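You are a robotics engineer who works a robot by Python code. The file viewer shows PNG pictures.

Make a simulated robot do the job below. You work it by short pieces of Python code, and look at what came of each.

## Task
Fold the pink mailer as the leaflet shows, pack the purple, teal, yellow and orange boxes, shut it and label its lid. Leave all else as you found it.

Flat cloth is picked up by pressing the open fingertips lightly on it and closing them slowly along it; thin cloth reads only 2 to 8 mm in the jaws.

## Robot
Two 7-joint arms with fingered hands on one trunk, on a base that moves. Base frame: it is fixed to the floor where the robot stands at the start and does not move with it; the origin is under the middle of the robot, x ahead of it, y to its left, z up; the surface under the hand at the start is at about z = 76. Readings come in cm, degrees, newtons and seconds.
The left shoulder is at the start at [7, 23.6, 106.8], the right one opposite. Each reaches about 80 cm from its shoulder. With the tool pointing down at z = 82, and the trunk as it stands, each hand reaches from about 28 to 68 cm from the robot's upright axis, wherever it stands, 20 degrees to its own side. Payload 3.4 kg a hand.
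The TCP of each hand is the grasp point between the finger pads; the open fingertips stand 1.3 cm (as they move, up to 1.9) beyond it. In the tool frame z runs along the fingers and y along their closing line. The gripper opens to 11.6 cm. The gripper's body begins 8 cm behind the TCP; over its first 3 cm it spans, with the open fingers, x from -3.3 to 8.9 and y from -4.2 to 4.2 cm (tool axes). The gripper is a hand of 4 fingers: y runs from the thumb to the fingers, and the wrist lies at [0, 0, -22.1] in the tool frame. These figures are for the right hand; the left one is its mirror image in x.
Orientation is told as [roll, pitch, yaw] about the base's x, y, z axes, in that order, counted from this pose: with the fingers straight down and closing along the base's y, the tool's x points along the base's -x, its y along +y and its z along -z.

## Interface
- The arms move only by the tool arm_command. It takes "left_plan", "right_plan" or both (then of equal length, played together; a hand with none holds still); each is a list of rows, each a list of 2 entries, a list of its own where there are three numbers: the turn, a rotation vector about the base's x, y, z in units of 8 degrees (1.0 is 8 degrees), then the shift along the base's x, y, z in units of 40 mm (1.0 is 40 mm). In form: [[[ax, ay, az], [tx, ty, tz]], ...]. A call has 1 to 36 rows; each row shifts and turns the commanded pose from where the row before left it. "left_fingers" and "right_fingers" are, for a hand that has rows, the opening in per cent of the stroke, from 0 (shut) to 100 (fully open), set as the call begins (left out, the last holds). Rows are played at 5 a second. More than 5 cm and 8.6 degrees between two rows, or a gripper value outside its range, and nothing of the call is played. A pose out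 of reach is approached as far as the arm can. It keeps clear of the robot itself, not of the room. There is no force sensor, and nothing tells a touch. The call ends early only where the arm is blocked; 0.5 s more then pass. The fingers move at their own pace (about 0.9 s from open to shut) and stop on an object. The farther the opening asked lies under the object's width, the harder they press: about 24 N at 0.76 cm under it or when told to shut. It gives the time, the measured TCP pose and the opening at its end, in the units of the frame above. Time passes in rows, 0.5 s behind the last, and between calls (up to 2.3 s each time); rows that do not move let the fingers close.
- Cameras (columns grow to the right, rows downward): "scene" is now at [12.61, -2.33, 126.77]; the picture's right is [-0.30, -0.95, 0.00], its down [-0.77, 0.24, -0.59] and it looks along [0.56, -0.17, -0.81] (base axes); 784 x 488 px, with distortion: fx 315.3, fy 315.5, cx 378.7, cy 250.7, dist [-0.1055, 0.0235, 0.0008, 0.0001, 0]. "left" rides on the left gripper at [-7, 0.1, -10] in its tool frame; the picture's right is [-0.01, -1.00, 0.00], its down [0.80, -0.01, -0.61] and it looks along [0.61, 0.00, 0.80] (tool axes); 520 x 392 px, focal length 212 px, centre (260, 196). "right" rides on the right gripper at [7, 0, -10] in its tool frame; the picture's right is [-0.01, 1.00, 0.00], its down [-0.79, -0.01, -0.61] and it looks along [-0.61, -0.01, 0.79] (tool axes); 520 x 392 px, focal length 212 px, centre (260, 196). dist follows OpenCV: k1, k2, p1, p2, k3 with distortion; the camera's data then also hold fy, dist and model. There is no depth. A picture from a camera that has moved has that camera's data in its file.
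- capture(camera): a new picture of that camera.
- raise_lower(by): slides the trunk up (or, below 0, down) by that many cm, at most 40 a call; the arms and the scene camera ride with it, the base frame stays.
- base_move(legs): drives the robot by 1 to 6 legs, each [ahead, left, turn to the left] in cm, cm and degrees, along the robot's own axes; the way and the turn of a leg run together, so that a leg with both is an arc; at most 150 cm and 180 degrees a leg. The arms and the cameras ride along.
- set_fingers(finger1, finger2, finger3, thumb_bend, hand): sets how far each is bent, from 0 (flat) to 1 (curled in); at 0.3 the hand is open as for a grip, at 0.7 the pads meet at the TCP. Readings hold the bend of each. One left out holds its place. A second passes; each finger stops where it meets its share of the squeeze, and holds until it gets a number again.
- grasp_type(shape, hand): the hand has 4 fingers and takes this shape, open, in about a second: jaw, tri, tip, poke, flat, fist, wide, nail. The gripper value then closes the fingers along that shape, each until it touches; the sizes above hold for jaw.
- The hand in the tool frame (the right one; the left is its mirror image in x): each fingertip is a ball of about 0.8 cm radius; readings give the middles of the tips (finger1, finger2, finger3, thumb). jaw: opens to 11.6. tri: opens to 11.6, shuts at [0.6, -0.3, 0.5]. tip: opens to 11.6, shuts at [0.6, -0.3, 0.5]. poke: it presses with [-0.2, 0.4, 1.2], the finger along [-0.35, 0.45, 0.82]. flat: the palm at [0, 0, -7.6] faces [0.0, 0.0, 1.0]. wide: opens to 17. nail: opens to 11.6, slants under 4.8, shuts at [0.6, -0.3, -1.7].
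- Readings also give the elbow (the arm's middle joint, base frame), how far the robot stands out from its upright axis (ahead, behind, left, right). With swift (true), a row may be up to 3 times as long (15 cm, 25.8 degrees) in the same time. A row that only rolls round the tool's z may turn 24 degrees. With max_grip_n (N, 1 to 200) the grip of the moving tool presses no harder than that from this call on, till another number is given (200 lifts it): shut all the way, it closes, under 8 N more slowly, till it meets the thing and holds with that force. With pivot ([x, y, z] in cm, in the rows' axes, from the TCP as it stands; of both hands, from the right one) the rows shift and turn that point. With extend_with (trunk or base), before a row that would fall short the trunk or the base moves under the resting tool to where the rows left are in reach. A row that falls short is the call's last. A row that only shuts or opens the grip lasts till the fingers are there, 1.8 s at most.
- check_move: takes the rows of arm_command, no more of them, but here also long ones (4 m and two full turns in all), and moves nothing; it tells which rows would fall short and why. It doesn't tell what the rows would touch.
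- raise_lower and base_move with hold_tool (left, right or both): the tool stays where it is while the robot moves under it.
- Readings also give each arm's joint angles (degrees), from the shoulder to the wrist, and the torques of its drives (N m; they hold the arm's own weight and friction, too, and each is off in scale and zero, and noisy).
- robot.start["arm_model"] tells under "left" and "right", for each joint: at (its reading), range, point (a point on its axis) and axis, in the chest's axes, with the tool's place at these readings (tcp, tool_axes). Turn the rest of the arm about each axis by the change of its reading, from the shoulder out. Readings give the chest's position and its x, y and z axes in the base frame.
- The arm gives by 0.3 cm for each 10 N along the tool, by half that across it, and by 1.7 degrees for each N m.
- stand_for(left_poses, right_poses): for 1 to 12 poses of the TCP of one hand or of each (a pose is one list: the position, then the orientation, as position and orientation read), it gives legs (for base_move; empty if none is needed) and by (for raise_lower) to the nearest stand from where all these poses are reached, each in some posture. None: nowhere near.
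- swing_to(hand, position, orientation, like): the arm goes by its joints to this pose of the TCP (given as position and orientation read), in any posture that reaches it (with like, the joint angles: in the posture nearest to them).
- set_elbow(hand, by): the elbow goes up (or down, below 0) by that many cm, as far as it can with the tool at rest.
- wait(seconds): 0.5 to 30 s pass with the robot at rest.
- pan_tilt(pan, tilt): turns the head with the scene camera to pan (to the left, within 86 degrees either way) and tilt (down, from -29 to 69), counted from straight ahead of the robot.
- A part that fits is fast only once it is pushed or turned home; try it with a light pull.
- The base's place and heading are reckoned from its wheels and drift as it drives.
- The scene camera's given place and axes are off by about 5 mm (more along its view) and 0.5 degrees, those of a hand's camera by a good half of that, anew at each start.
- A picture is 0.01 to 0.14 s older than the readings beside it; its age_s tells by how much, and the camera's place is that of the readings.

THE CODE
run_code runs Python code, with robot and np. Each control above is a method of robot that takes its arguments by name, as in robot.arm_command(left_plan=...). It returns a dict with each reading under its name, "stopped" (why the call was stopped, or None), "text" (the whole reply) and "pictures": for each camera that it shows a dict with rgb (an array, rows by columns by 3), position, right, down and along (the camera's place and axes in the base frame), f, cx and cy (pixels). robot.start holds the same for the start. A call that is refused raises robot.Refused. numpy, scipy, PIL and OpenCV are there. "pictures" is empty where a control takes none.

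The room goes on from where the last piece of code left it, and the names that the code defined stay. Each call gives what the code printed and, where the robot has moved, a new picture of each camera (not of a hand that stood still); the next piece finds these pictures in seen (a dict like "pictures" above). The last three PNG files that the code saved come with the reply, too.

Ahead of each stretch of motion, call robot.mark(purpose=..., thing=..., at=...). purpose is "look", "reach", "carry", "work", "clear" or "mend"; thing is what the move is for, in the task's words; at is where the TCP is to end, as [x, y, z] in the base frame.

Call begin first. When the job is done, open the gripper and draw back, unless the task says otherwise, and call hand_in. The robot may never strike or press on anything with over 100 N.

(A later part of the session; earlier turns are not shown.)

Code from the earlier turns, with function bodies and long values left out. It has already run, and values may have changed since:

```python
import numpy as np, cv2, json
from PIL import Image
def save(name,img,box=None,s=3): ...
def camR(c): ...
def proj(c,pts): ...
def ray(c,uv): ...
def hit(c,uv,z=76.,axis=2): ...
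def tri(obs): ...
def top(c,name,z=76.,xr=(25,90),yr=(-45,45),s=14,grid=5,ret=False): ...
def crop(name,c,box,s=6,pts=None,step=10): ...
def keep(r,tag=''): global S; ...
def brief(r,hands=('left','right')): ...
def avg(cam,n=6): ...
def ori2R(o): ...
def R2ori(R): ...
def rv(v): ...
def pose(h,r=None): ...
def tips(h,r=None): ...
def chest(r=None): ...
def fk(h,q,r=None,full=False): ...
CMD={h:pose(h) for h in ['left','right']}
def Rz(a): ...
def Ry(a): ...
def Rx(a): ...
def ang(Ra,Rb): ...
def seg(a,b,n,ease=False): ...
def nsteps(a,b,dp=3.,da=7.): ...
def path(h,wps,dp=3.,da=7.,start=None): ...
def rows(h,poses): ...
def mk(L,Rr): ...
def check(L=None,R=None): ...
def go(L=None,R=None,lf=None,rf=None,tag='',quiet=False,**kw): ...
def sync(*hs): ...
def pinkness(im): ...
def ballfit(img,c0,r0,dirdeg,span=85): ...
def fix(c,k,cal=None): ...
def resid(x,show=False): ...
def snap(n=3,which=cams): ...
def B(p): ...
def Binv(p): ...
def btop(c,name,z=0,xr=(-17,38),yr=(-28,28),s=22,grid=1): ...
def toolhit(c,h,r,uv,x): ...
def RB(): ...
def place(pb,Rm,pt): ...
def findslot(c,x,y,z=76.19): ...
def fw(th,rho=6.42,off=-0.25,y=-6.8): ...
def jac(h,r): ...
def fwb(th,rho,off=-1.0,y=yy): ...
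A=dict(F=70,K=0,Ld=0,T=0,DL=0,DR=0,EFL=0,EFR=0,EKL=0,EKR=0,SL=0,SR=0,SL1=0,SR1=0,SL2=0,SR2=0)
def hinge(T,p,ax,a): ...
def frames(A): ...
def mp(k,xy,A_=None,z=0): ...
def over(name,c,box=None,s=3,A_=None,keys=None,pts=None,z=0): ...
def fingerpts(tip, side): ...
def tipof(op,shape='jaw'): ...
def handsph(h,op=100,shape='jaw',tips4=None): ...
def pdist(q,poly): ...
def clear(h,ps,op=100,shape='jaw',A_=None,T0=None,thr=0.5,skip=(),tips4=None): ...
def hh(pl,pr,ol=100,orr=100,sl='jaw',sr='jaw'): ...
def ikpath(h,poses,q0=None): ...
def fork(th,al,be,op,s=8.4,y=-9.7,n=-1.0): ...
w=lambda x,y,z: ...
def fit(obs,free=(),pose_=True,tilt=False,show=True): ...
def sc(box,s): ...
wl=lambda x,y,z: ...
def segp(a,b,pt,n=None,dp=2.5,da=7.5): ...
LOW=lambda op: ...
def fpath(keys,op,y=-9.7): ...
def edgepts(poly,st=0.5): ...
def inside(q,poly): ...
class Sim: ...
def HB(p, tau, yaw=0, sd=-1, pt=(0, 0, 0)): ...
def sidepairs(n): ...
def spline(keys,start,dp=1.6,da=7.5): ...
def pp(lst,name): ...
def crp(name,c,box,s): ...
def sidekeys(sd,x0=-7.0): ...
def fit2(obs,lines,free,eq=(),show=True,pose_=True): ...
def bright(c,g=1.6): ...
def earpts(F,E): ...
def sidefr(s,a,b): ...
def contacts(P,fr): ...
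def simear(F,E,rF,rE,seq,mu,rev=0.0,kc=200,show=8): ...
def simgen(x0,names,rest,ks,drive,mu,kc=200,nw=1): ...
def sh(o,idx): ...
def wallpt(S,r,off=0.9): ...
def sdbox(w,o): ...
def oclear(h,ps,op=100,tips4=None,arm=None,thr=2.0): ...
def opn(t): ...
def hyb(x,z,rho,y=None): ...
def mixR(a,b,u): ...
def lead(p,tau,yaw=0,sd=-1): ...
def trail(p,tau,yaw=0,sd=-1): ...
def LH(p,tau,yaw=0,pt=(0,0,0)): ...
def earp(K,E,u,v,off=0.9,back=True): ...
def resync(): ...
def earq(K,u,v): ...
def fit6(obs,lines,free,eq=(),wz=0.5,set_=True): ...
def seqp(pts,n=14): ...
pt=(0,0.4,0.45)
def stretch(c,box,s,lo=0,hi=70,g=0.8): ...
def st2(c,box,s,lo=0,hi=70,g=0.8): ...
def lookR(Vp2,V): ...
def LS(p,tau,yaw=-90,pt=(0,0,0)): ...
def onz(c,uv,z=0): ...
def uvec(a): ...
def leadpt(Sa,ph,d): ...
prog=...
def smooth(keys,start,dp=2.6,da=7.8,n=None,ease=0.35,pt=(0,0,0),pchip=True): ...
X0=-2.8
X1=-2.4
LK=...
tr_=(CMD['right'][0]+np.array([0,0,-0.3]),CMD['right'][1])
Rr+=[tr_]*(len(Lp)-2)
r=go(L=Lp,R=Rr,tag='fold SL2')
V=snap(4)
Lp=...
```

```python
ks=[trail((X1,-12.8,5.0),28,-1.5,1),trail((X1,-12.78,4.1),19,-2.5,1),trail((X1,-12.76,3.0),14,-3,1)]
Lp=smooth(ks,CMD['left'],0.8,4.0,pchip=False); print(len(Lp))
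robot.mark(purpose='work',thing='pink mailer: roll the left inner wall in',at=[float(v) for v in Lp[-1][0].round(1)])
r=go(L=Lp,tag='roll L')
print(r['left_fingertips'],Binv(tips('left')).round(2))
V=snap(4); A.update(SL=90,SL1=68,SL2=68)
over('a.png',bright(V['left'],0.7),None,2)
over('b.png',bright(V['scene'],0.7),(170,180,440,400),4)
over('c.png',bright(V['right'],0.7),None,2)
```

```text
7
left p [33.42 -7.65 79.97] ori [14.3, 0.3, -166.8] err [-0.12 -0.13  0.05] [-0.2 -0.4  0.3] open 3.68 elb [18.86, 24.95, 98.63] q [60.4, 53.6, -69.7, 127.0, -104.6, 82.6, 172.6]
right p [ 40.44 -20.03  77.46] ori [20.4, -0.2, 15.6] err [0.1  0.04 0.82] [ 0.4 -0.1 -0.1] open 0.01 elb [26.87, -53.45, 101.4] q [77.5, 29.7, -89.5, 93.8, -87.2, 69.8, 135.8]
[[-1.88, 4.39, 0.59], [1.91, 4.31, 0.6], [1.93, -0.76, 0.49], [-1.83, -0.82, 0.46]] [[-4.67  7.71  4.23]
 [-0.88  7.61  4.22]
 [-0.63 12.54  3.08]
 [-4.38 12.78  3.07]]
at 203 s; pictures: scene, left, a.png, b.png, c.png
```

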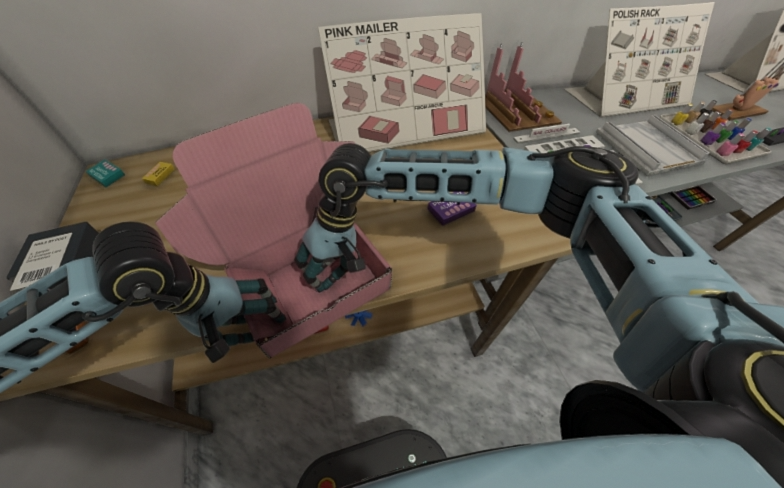

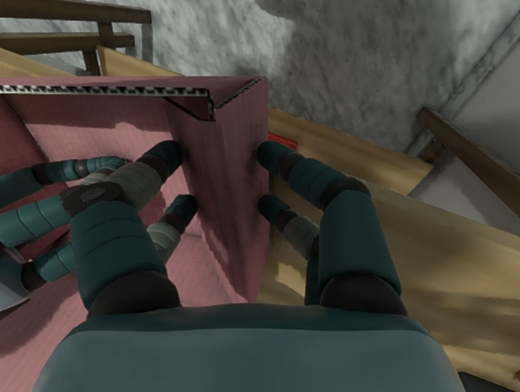

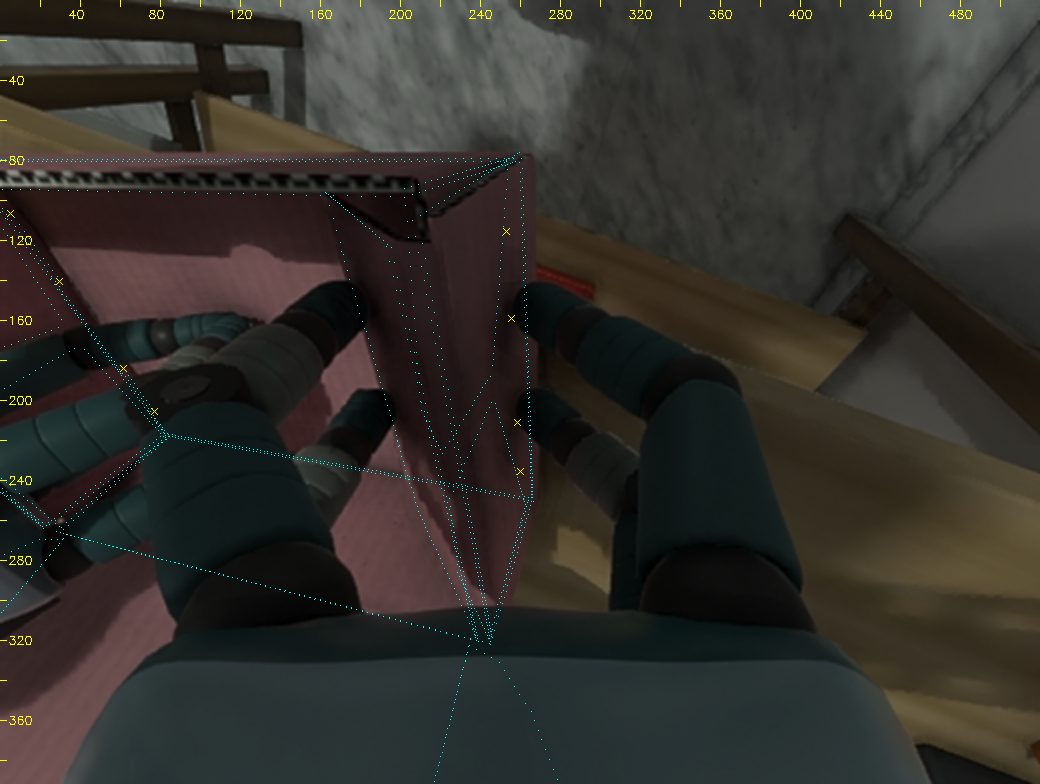

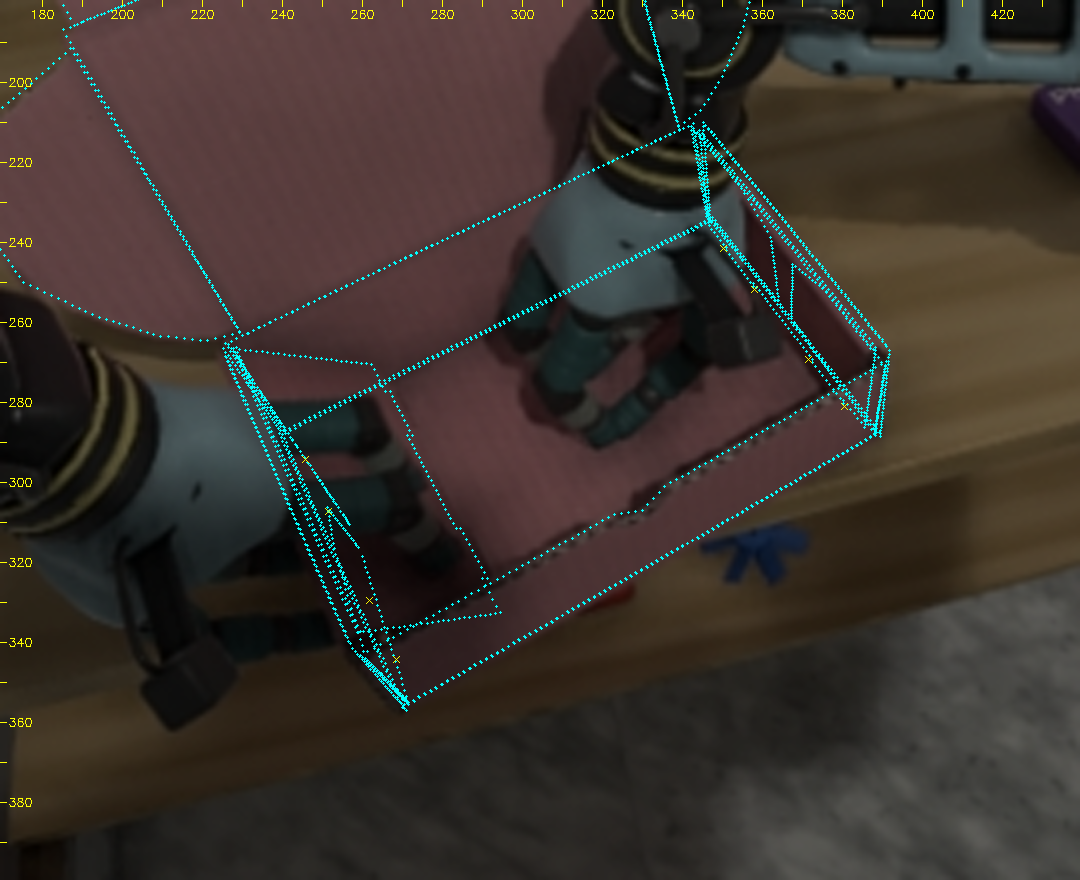

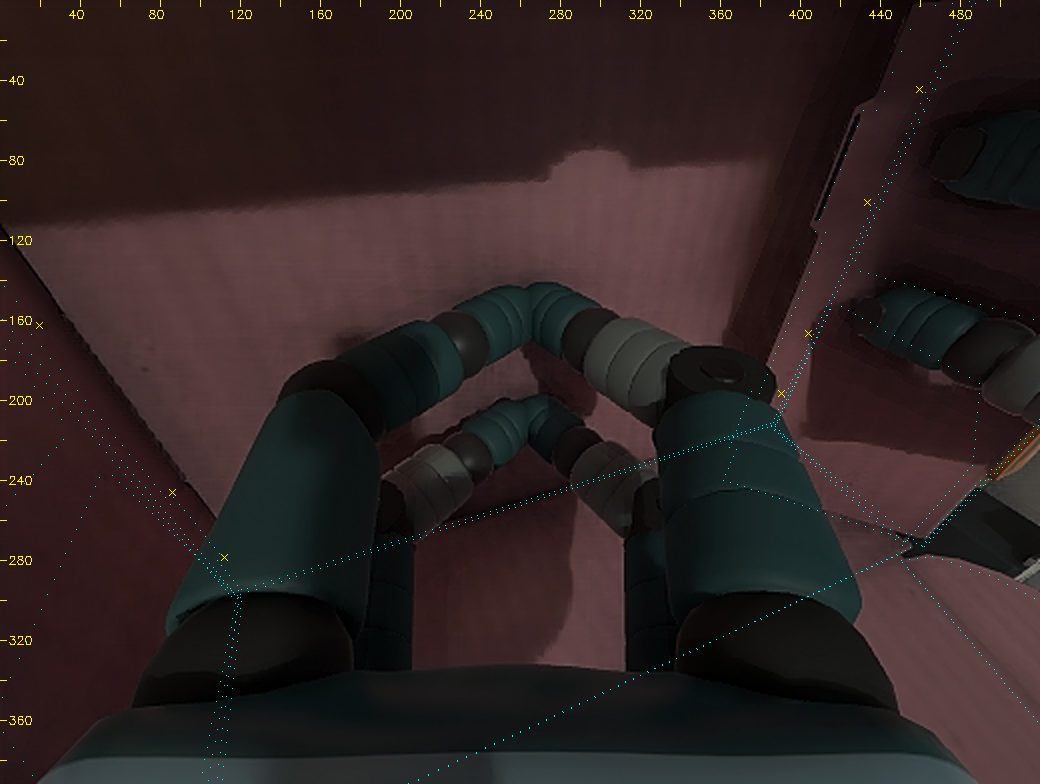

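```python
robot.mark(purpose='work',thing='pink mailer: press the left inner wall out against the ears',at=[float(v) for v in CMD['left'][0].round(1)])
r=keep(robot.set_fingers(finger1=0.85,finger2=0.85,hand='left'),'lead close L')
print(r['left_bend'],r['left_fingertips'],Binv(tips('left')).round(2))
r=go(L=[CMD['left']]*2,lf=0,tag='pinch L')
print(r['left_bend'],r['left_fingertips'],Binv(tips('left')).round(2))
V=snap(8); A.update(SL=90,SL1=80,SL2=100)
over('a.png',bright(V['left'],0.7),None,2)
crp('b.png',st2(V['right'],None,1,0,70),(380,10,520,230),5)
```

```text
[0.49, 0.5, 0.7, 0.7] [[-1.9, 3.85, 0.52], [1.96, 3.63, 0.47], [1.89, -0.89, 0.37], [-1.78, -0.75, 0.55]] [[-4.65  8.39  4.06]
 [-0.78  8.44  4.08]
 [-0.65 12.85  3.06]
 [-4.33 12.83  2.9 ]]
left p [33.39 -7.02 79.59] ori [13.8, 0.1, -166.7] err [-0.15  0.5  -0.33] [ 0.2 -0.1  0.4] open 0.52 elb [18.71, 25.42, 98.42] q [60.2, 53.7, -70.0, 127.0, -104.9, 82.9, 172.5]
right p [ 40.48 -20.04  77.47] ori [20.3, -0.1, 15.6] err [0.14 0.03 0.83] [ 0.3 -0.  -0.1] open 0.01 elb [26.74, -53.37, 101.59] q [77.6, 29.9, -89.6, 93.9, -87.2, 70.0, 135.8]
[0.62, 0.63, 0.74, 0.7] [[-1.94, 2.05, 0.27], [1.89, 1.92, 0.19], [1.89, -0.09, 0.14], [-1.93, 0.11, 0.34]] [[-4.47 10.67  3.57]
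 [-0.64 10.64  3.63]
 [-0.55 12.6   3.2 ]
 [-4.38 12.53  3.04]]
at 205 s; pictures: scene, left, a.png, b.png
```

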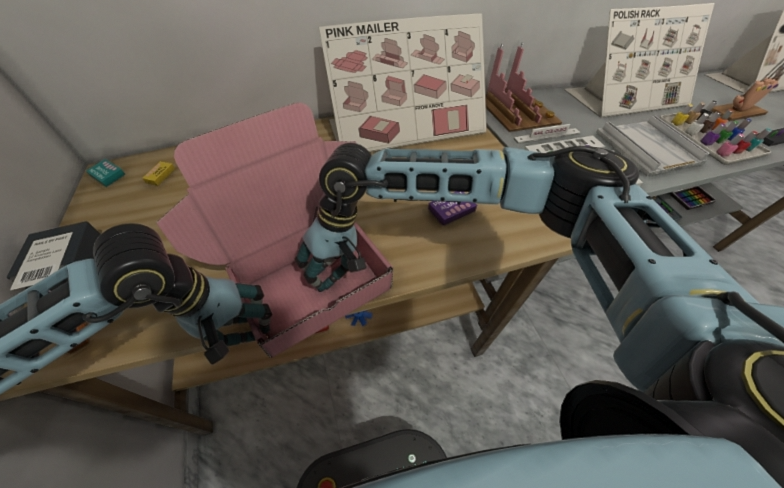

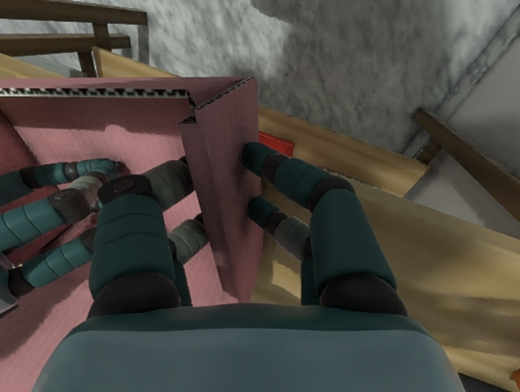

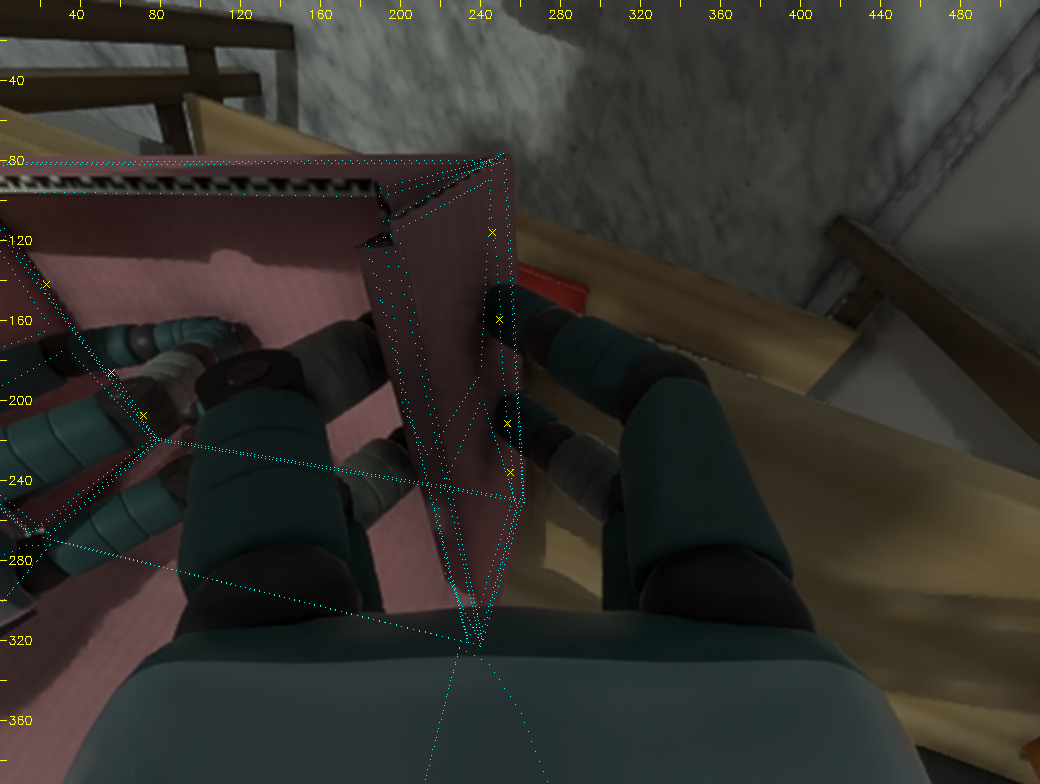

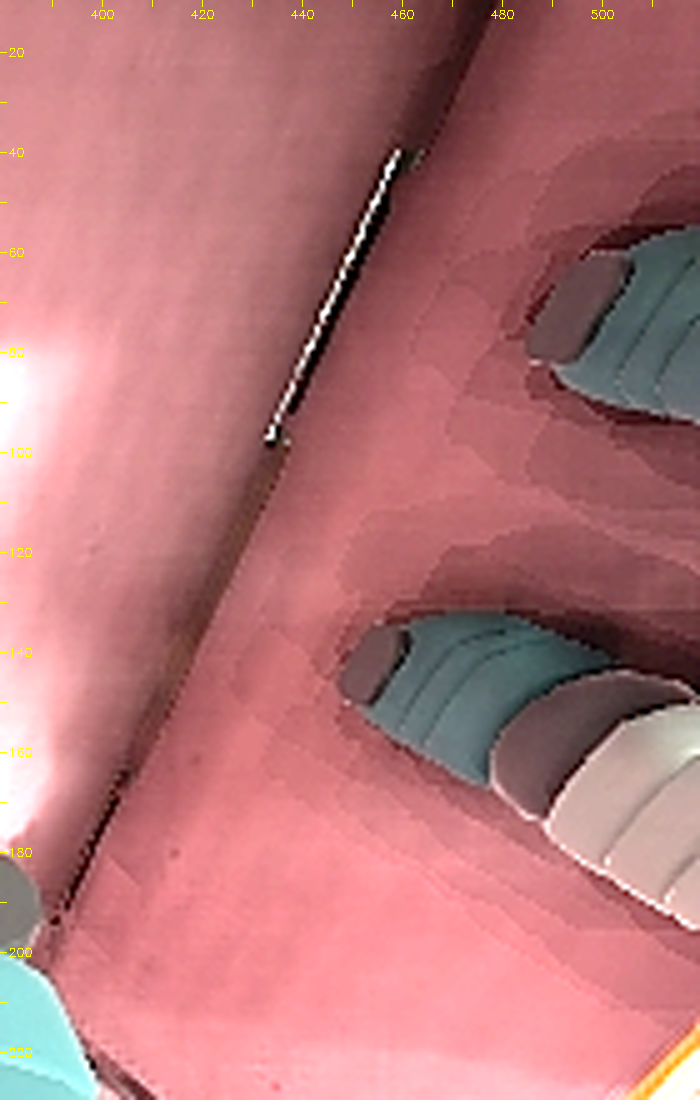

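```python
ptl=(0,1.0,0.3); pm,Rm=pose('left'); m=Binv(pm+Rm@np.array(ptl)); mc=Binv(CMD['left'][0]+CMD['left'][1]@np.array(ptl)); print(m.round(2),mc.round(2))
Lp=[]
for u in np.linspace(0,1,8)[1:]:
    w=min(1,u*3.5); q=mc+(m-mc)*w+np.array([0,0.08*u,-0.95*u])
    Lp.append(HB((q[0],-q[1],q[2]),14-27*u,-3-2*u,1,ptl))
t=robot.check_move(**mk(Lp,None))['text']; print(t[:200],hh(Lp[-1],CMD['right'],4,0))
if t.startswith('every'):
    robot.mark(purpose='work',thing='pink mailer: press the left inner wall down into its slots',at=[float(v) for v in Lp[-1][0].round(1)])
    r=go(L=Lp,tag='shear L')
    print(r['left_bend'],r['left_fingertips'],Binv(tips('left')).round(2))
    Vp=V; V=snap(8)
    over('a.png',bright(V['left'],0.7),None,2)
    Image.fromarray(np.hstack([stretch(Vp['right'],(385,20,490,210),5,0,70),stretch(V['right'],(385,20,490,210),5,0,70)])).save('b.png')
```

```text
[-2.49 11.59  3.3 ] [-2.49 11.06  3.63]
left hand would fall short: row 7 (row 7: joint 6, 7 at its end (1 is at the shoulder); short by 0.1 cm and 3.0 degrees; another posture of the arm reaches the last pose; with extend_with the robot lo f2prox-f1prox 6.0
at 205 s; pictures: scene
```

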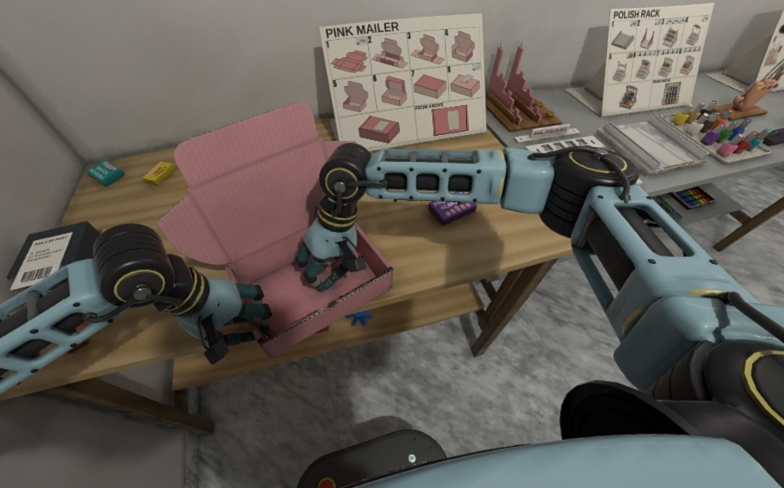

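```python
for tend,yend in ((-11,-6),(-9,-6),(-7,-6)):
    Lp=[]
    for u in np.linspace(0,1,8)[1:]:
        w=min(1,u*3.5); q=mc+(m-mc)*w+np.array([0,0.08*u,-1.0*u])
        Lp.append(HB((q[0],-q[1],q[2]),14+(tend-14)*u,-3+(yend+3)*u,1,ptl))
    t=robot.check_move(**mk(Lp,None))['text']; print(tend,t[:100])
    if t.startswith('every'): break
if t.startswith('every'):
    robot.mark(purpose='work',thing='pink mailer: press the left inner wall down into its slots',at=[float(v) for v in Lp[-1][0].round(1)])
    r=go(L=Lp,tag='shear L')
    print(r['left_bend'],r['left_fingertips'],Binv(tips('left')).round(2))
    Vp=V; V=snap(8)
    over('a.png',bright(V['left'],0.7),None,2)
    Image.fromarray(np.hstack([stretch(Vp['right'],(385,20,490,210),5,0,70),stretch(V['right'],(385,20,490,210),5,0,70)])).save('b.png')
```

```text
-11 every row is in reach
left fingertips at the last pose, as now bent (base frame): [[31.8, -9.3, 78.3
left p [33.43 -7.05 79.75] ori [-7.4, 0.1, -169.3] err [-0.02 -0.    0.73] [-3.5 -0.7  0.8] open 0.51 elb [22.86, 17.11, 93.23] q [53.6, 32.5, -62.0, 116.9, -116.0, 115.5, 173.0]
right p [ 40.46 -20.05  77.46] ori [20.3, -0.3, 15.6] err [0.12 0.02 0.82] [ 0.4 -0.2 -0.1] open 0.01 elb [26.89, -53.34, 101.45] q [77.6, 29.6, -89.5, 93.6, -87.2, 69.8, 135.7]
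[0.61, 0.64, 0.74, 0.7] [[-1.89, 2.12, 0.06], [1.86, 1.84, 0.13], [1.9, -0.09, 0.2], [-1.98, 0.27, 0.19]] [[-4.48 10.68  3.17]
 [-0.72 10.62  3.15]
 [-0.51 12.53  3.33]
 [-4.41 12.53  3.28]]
at 206 s; pictures: scene, left, a.png, b.png
```

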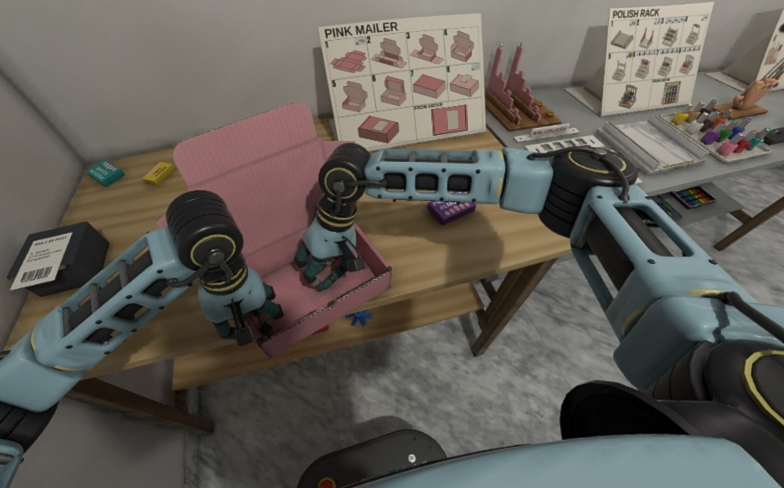

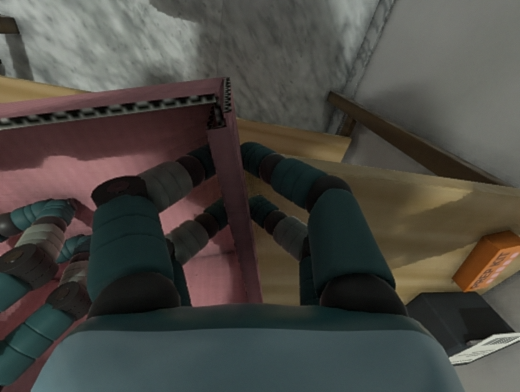

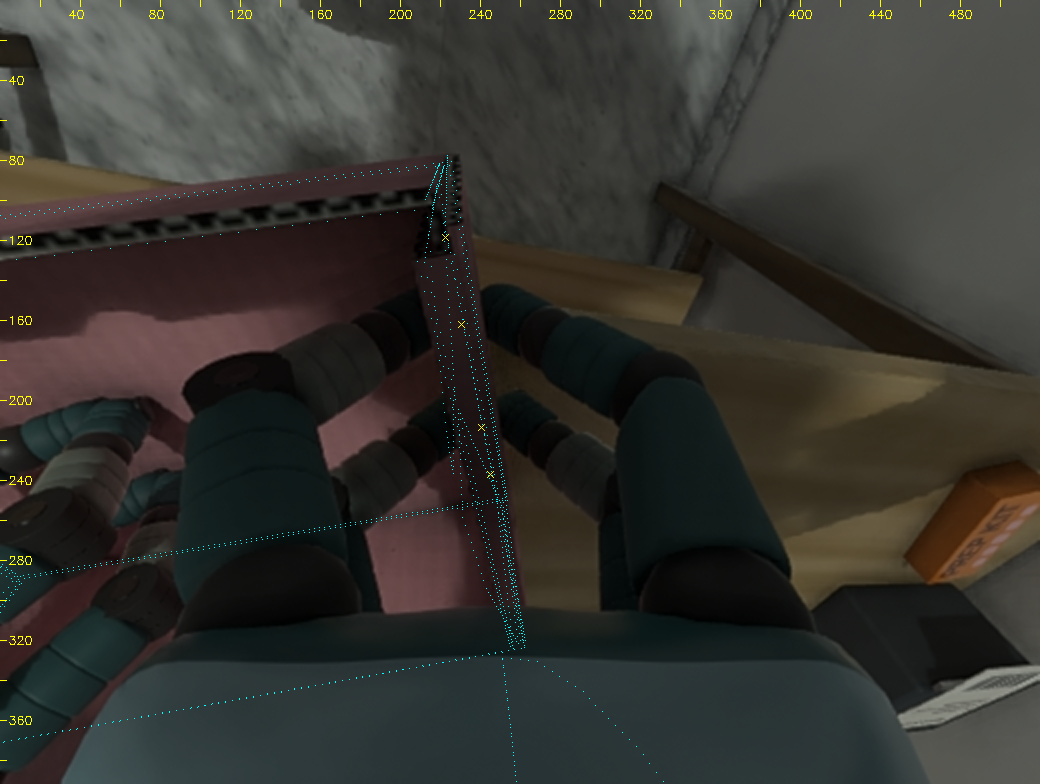

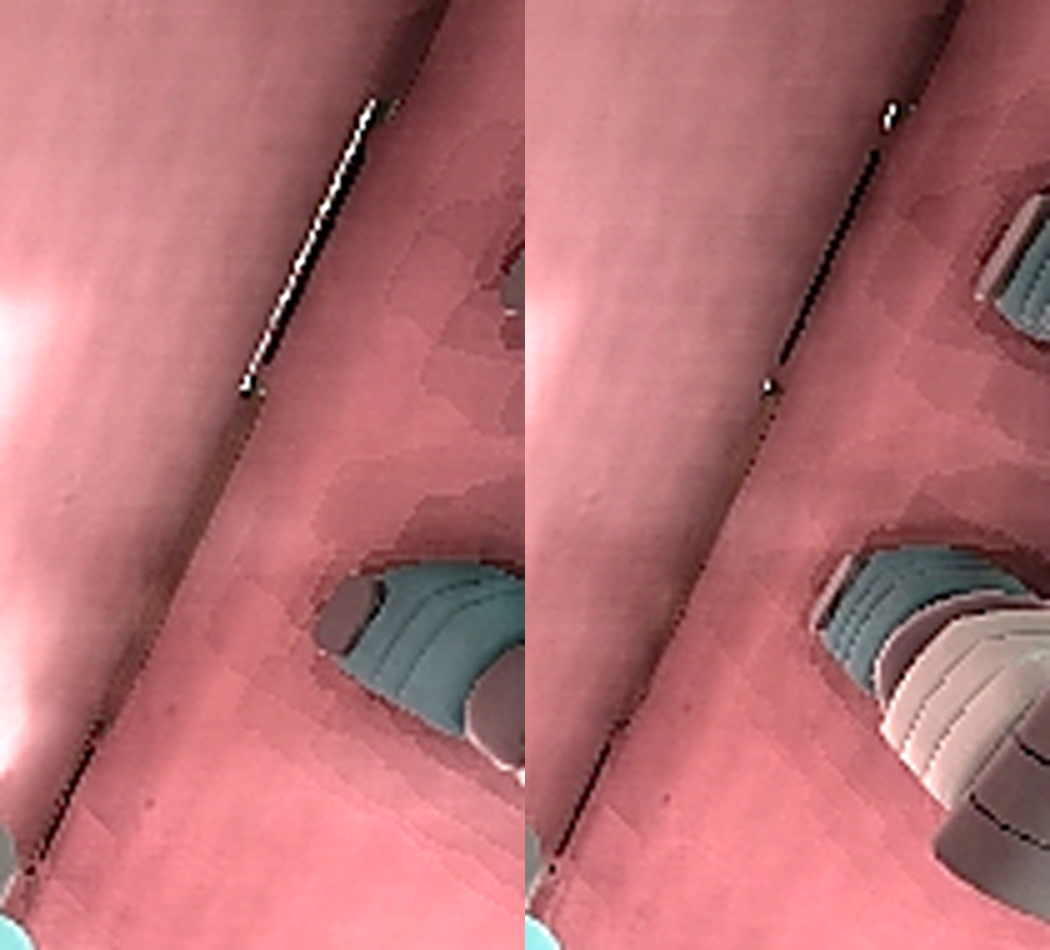

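```python
print(Binv(CMD['left'][0]).round(2))
ks=[HB((-2.3,-12.2,5.6),0,-6,1),HB((-1.2,-12.2,9.0),12,-5,1),HB((0.2,-11.6,9.9),21,-4,1)]
Lp=smooth(ks,CMD['left'],1.9,6.5); print(len(Lp),robot.check_move(**mk(Lp,None))['text'][:150])
print([clear('left',p,30,thr=0.3) for p in Lp])
robot.mark(purpose='clear',thing='pink mailer: left side wall',at=[float(v) for v in Lp[-1][0].round(1)])
r=go(L=Lp,lf=30,tag='lift L')
Vp=V; V=snap(8); A.update(SL=88,SL1=83,SL2=97,EFL=90,EKL=90)
over('a.png',bright(V['left'],0.7),None,2)
Image.fromarray(np.hstack([stretch(Vp['right'],(385,20,490,210),5,0,70),stretch(V['right'],(385,20,490,210),5,0,90)])).save('b.png')
over('c.png',bright(V['scene'],0.7),(170,180,440,400),4,keys=['base','F','K','SL','SL1','SR','SR1'])
```

```text
[-2.39 12.59  2.78]
5 every row is in reach
left fingertips at the last pose, as now bent (base frame): [[34.8, -9.6, 87.0], [38.4, -8.5, 86.8], [38.1, -6.9, 85.9], [34.4, 
['EFL/f1tip^0.1 EFL/f2tip^0.1 SL2/f1tip_0.2', '', '', '', '']
left p [36.1  -7.26 86.21] ori [23.8, 0.1, -167.7] err [-0.11  0.03  0.07] [-2.7 -0.7  0.4] open 3.6 elb [17.52, 24.41, 94.69] q [45.3, 49.3, -41.2, 124.6, -100.2, 91.5, 163.3]
right p [ 40.49 -20.05  77.44] ori [20.3, -0.2, 15.6] err [0.15 0.02 0.8 ] [ 0.3 -0.1 -0.1] open 0.01 elb [26.89, -53.34, 101.45] q [77.6, 29.8, -89.5, 93.9, -87.2, 69.9, 135.8]
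at 208 s; pictures: scene, left, a.png, b.png, c.png
```

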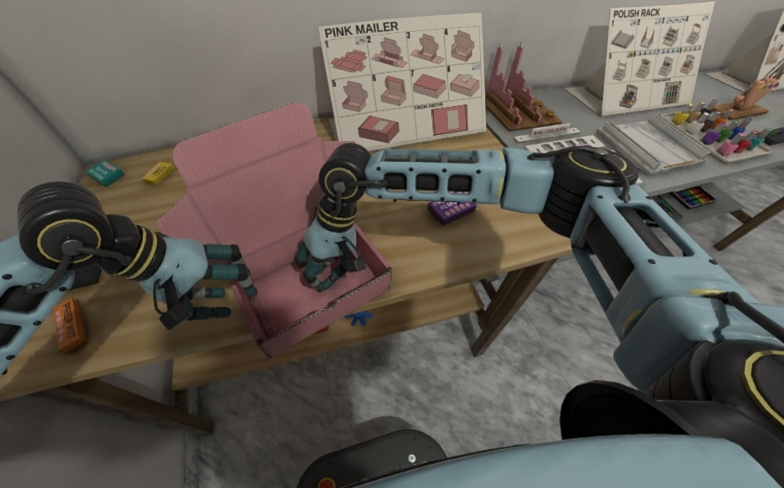

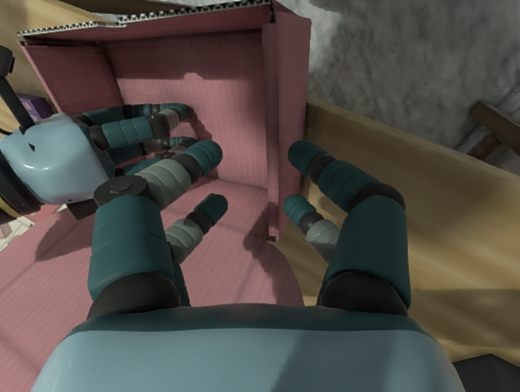

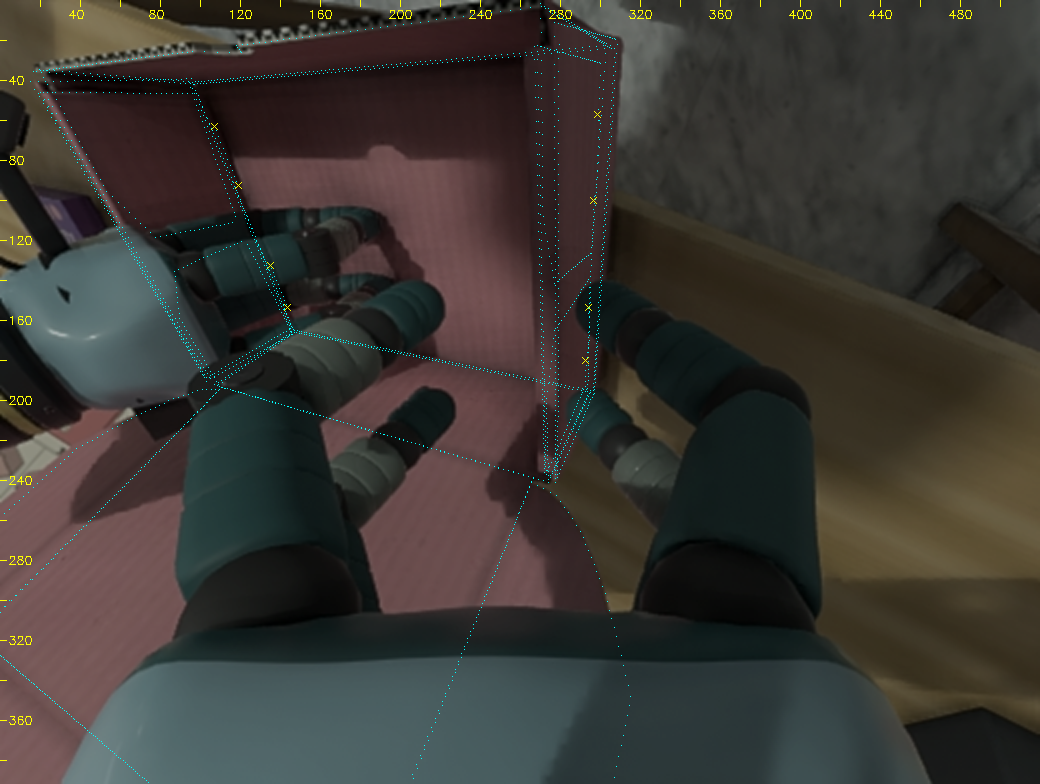

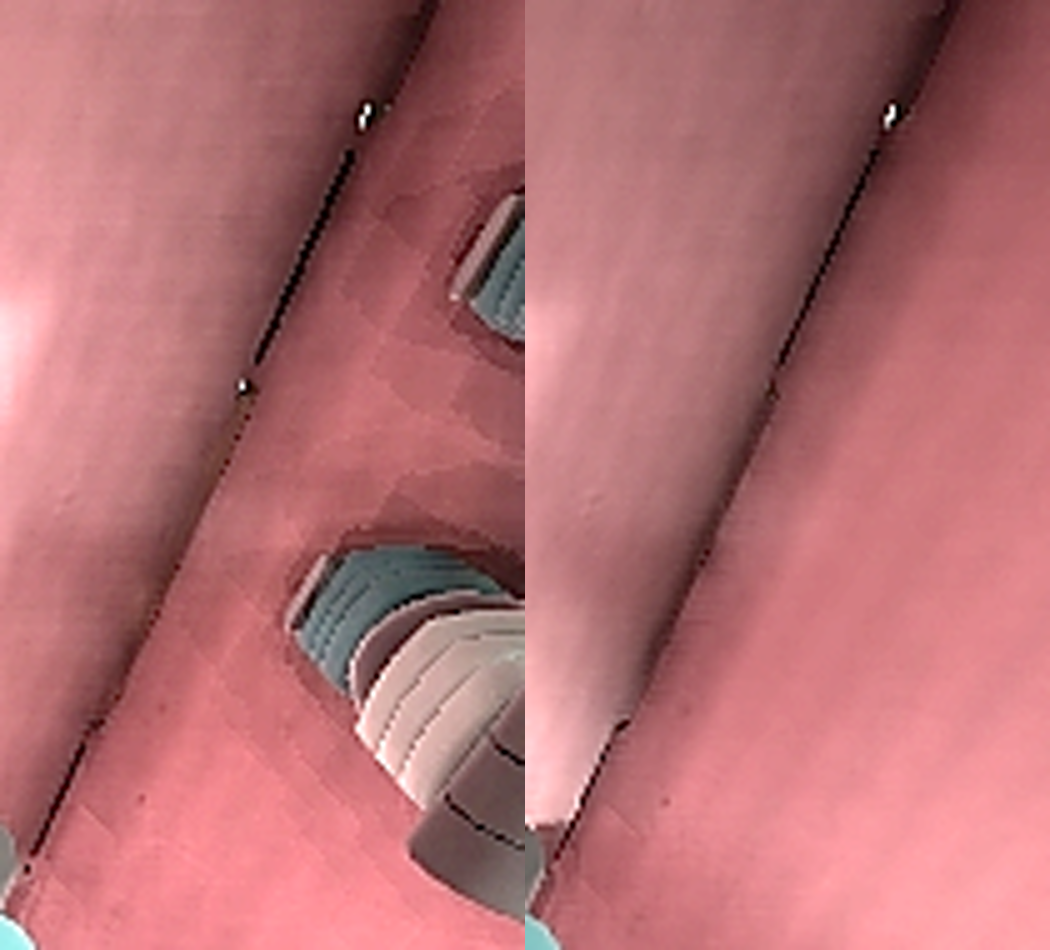

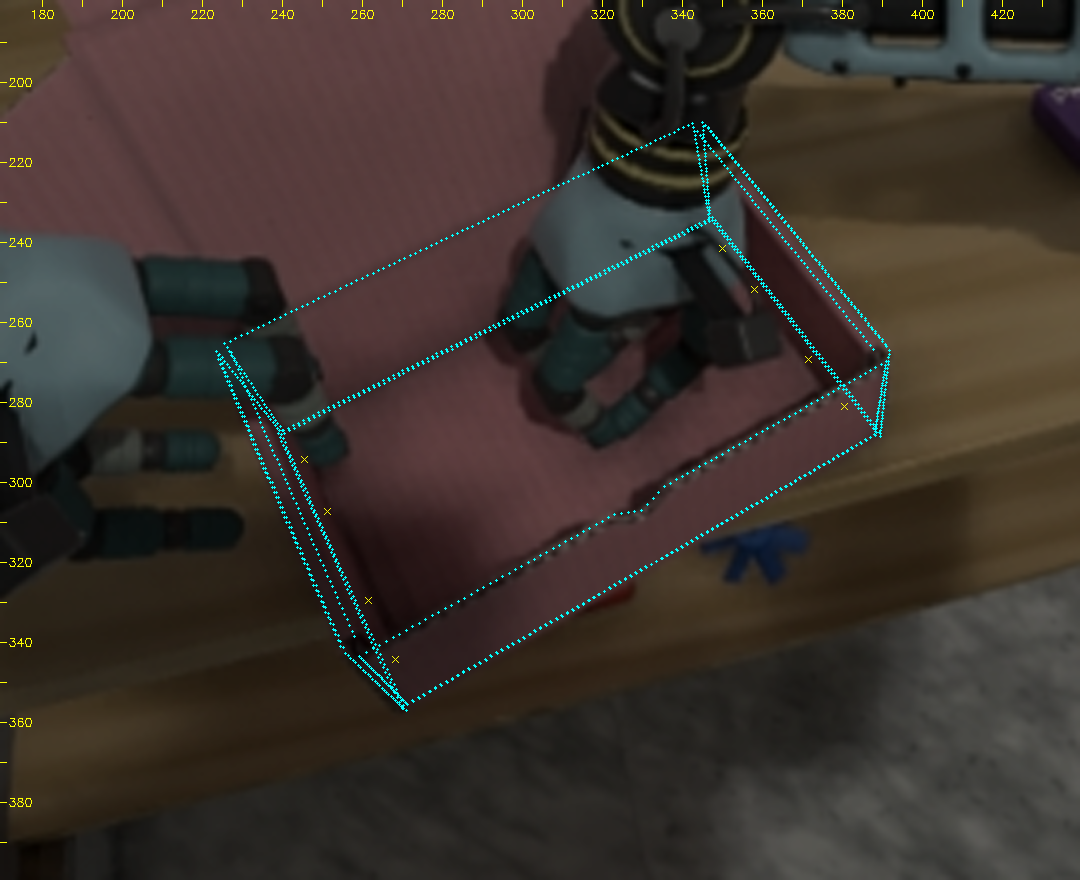

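```python
sync('left')
ptc=(0,-0.55,0.4)
k1=HB((0.8,-11.45,8.3),22,-2,1,ptc); k2=HB((0.8,-11.45,6.75),22,-2,1,ptc)
Lp=seg(CMD['left'],k1,4)+seg(k1,k2,3)
print(robot.check_move(**mk(Lp,None))['text'][:60])
robot.mark(purpose='work',thing='pink mailer: press the left wall top down',at=[float(v) for v in Lp[-1][0].round(1)])
r=go(L=Lp,lf=0,tag='top press L')
print(r['left_fingertips'],Binv(tips('left')).round(2))
Vp=V; V=snap(8)
over('a.png',bright(V['left'],0.7),None,2)
Image.fromarray(np.hstack([stretch(Vp['right'],(385,20,490,210),5,0,90),stretch(V['right'],(385,20,490,210),5,0,90)])).save('b.png')
```

```text
every row is in reach
left fingertips at the last pose, as n
left p [37.06 -7.52 84.01] ori [22.3, 0.1, -166.4] err [0.14 0.1  0.44] [-0.3 -0.2 -0.3] open 0.0 elb [17.98, 23.5, 94.16] q [44.9, 47.5, -44.1, 122.1, -104.2, 90.8, 163.4]
right p [ 40.48 -20.05  77.44] ori [20.3, -0.2, 15.6] err [0.14 0.02 0.8 ] [ 0.3 -0.1 -0.1] open 0.01 elb [26.89, -53.34, 101.45] q [77.5, 29.7, -89.5, 93.6, -87.2, 69.9, 135.7]
[[-1.88, 0.84, 0.56], [1.89, 0.7, 0.47], [1.94, -0.1, 0.06], [-1.97, -0.05, 0.11]] [[-0.97 10.23  7.57]
 [ 2.81 10.25  7.6 ]
 [ 2.89 11.14  7.68]
 [-1.02 11.23  7.65]]
at 210 s; pictures: scene, left, a.png, b.png
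```

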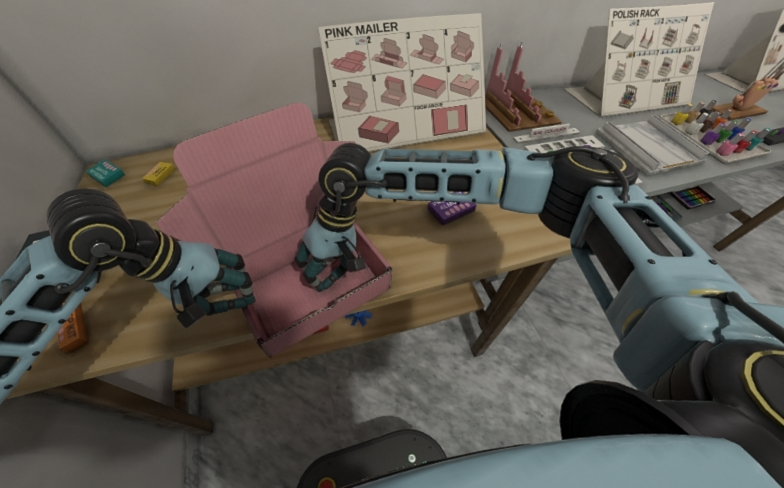

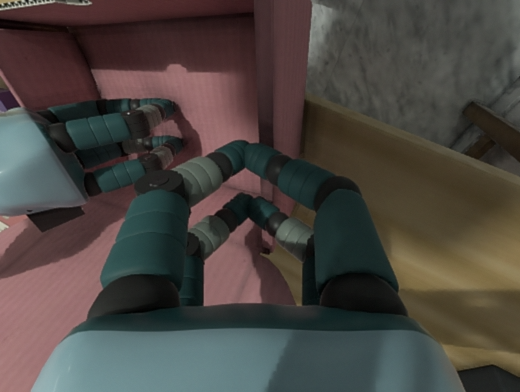

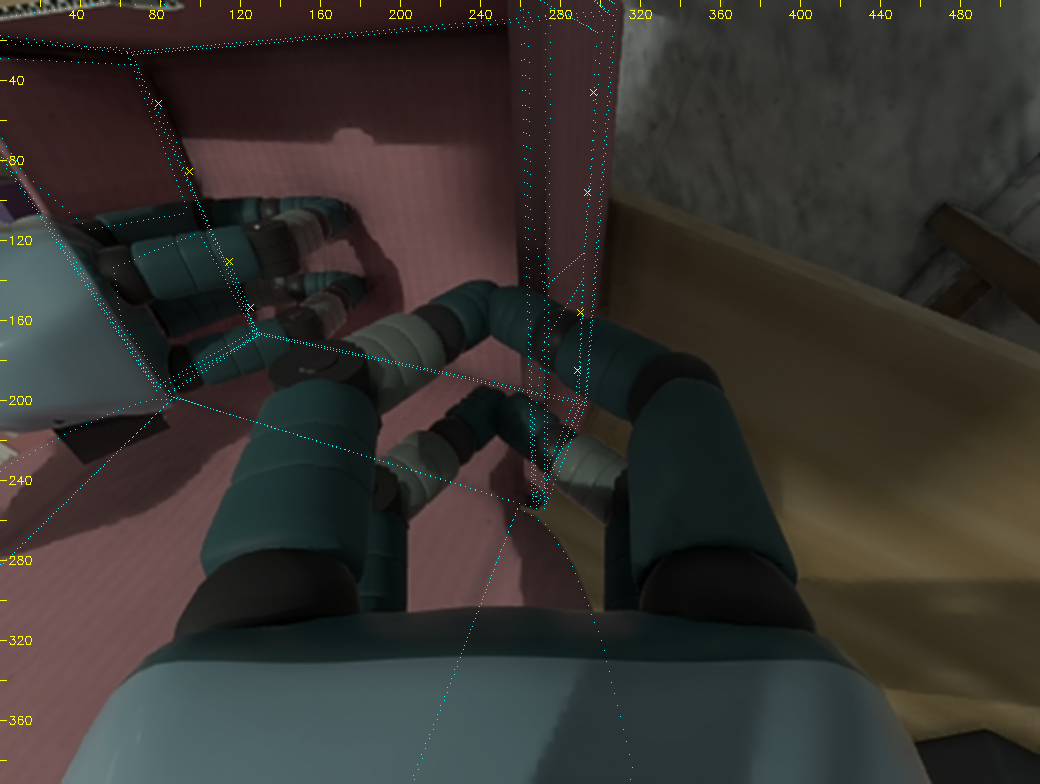

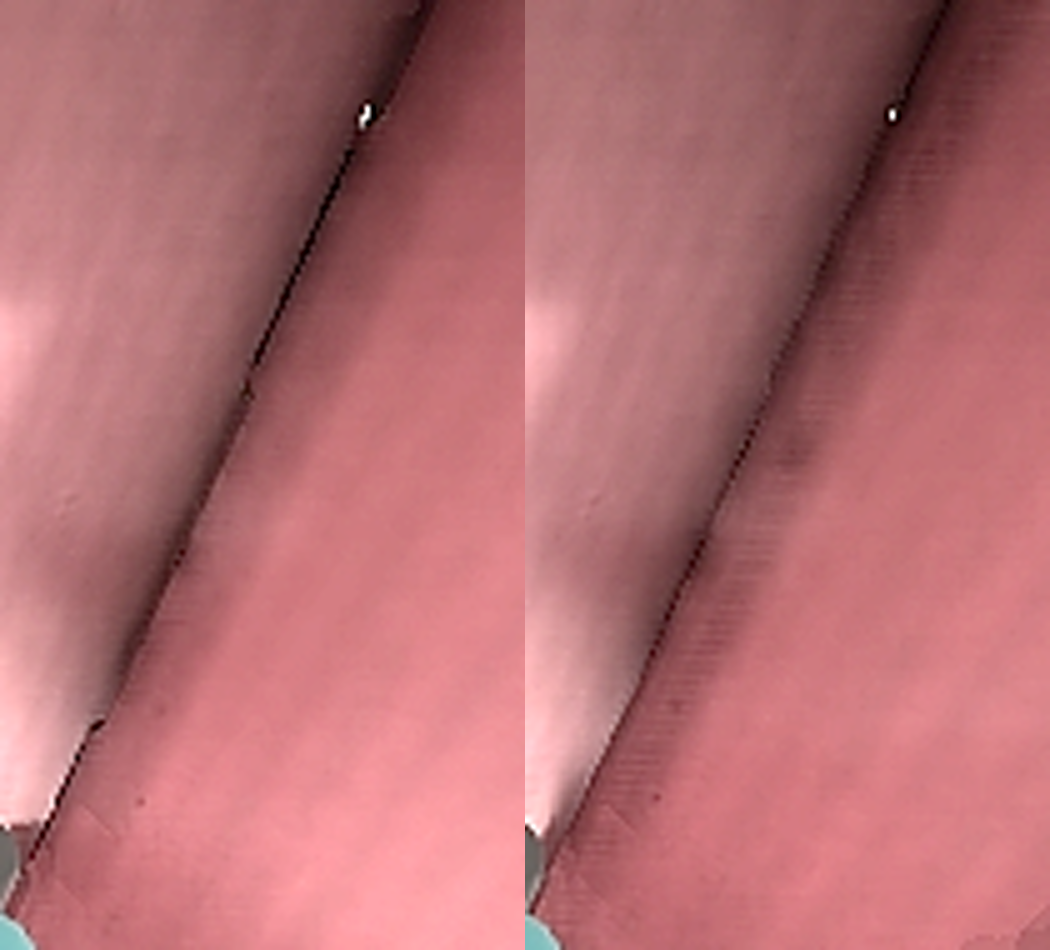

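```python
k1=HB((0,-11.5,8.25),22,0,-1,ptc); k2=HB((0,-11.5,6.35),22,0,-1,ptc)
Rr=smooth([HB((0.7,-2.8,5.2),20,0,-1,ptc),HB((0.3,-7.5,9.0),21,0,-1,ptc),HB((0,-11.0,9.0),22,0,-1,ptc),k1],CMD['right'],2.0,7)+seg(k1,k2,4)
print([clear('right',p,0,thr=0.4) for p in Rr[:-4]])
tl=HB((0.8,-11.55,6.35),22,-2,1,ptc); Lp=seg(CMD['left'],tl,3); Lp+=[tl]*(len(Rr)-3)
robot.mark(purpose='work',thing='pink mailer: press the right wall top down',at=[float(v) for v in Rr[-1][0].round(1)])
r=go(L=Lp,R=Rr,tag='top press R')
print(r['right_fingertips'],Binv(tips('right')).round(2),Binv(tips('left')).round(2))
Vp=V; V=snap(10)
over('a.png',bright(V['right'],0.7),None,2)
Image.fromarray(np.hstack([stretch(Vp['left'],(55,20,145,180),6,0,90),stretch(V['left'],(55,20,145,180),6,0,90)])).save('b.png')
crp('c.png',st2(V['right'],None,1,0,100),(380,0,520,200),5)
```

```text
['base/f3tip^0.3 base/thtip^0.3', '', '', '', '', '', '', 'SR1/f3tip_0.2 SR1/thtip_0.2 SR2/f3tip^0.3 SR2/thtip^0.3']
left p [37.09 -7.46 83.89] ori [22.4, 0.1, -166.5] err [0.2  0.06 0.72] [-0.4 -0.2 -0.4] open 0.0 elb [17.26, 23.48, 94.11] q [44.5, 47.8, -44.0, 122.1, -104.1, 90.4, 163.1]
right p [ 42.24 -29.27  84.02] ori [22.2, -0.3, 15.9] err [-0.01 -0.06  0.85] [ 0.3 -0.2  0. ] open 0.01 elb [23.56, -59.31, 103.89] q [81.1, 44.1, -82.6, 96.7, -78.1, 78.9, 124.6]
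[[1.93, 0.91, 0.43], [-1.91, 0.68, 0.61], [-1.88, 0.05, 0.18], [1.92, -0.01, 0.07]] [[ -1.96 -10.19   7.72]
 [  1.88 -10.33   7.48]
 [  1.85 -11.08   7.64]
 [ -1.95 -11.17   7.7 ]] [[-0.9  10.28  7.43]
 [ 2.75 10.11  7.41]
 [ 3.01 10.95  7.66]
 [-0.92 11.21  7.78]]
at 213 s; pictures: scene, right, a.png, b.png, c.png
```

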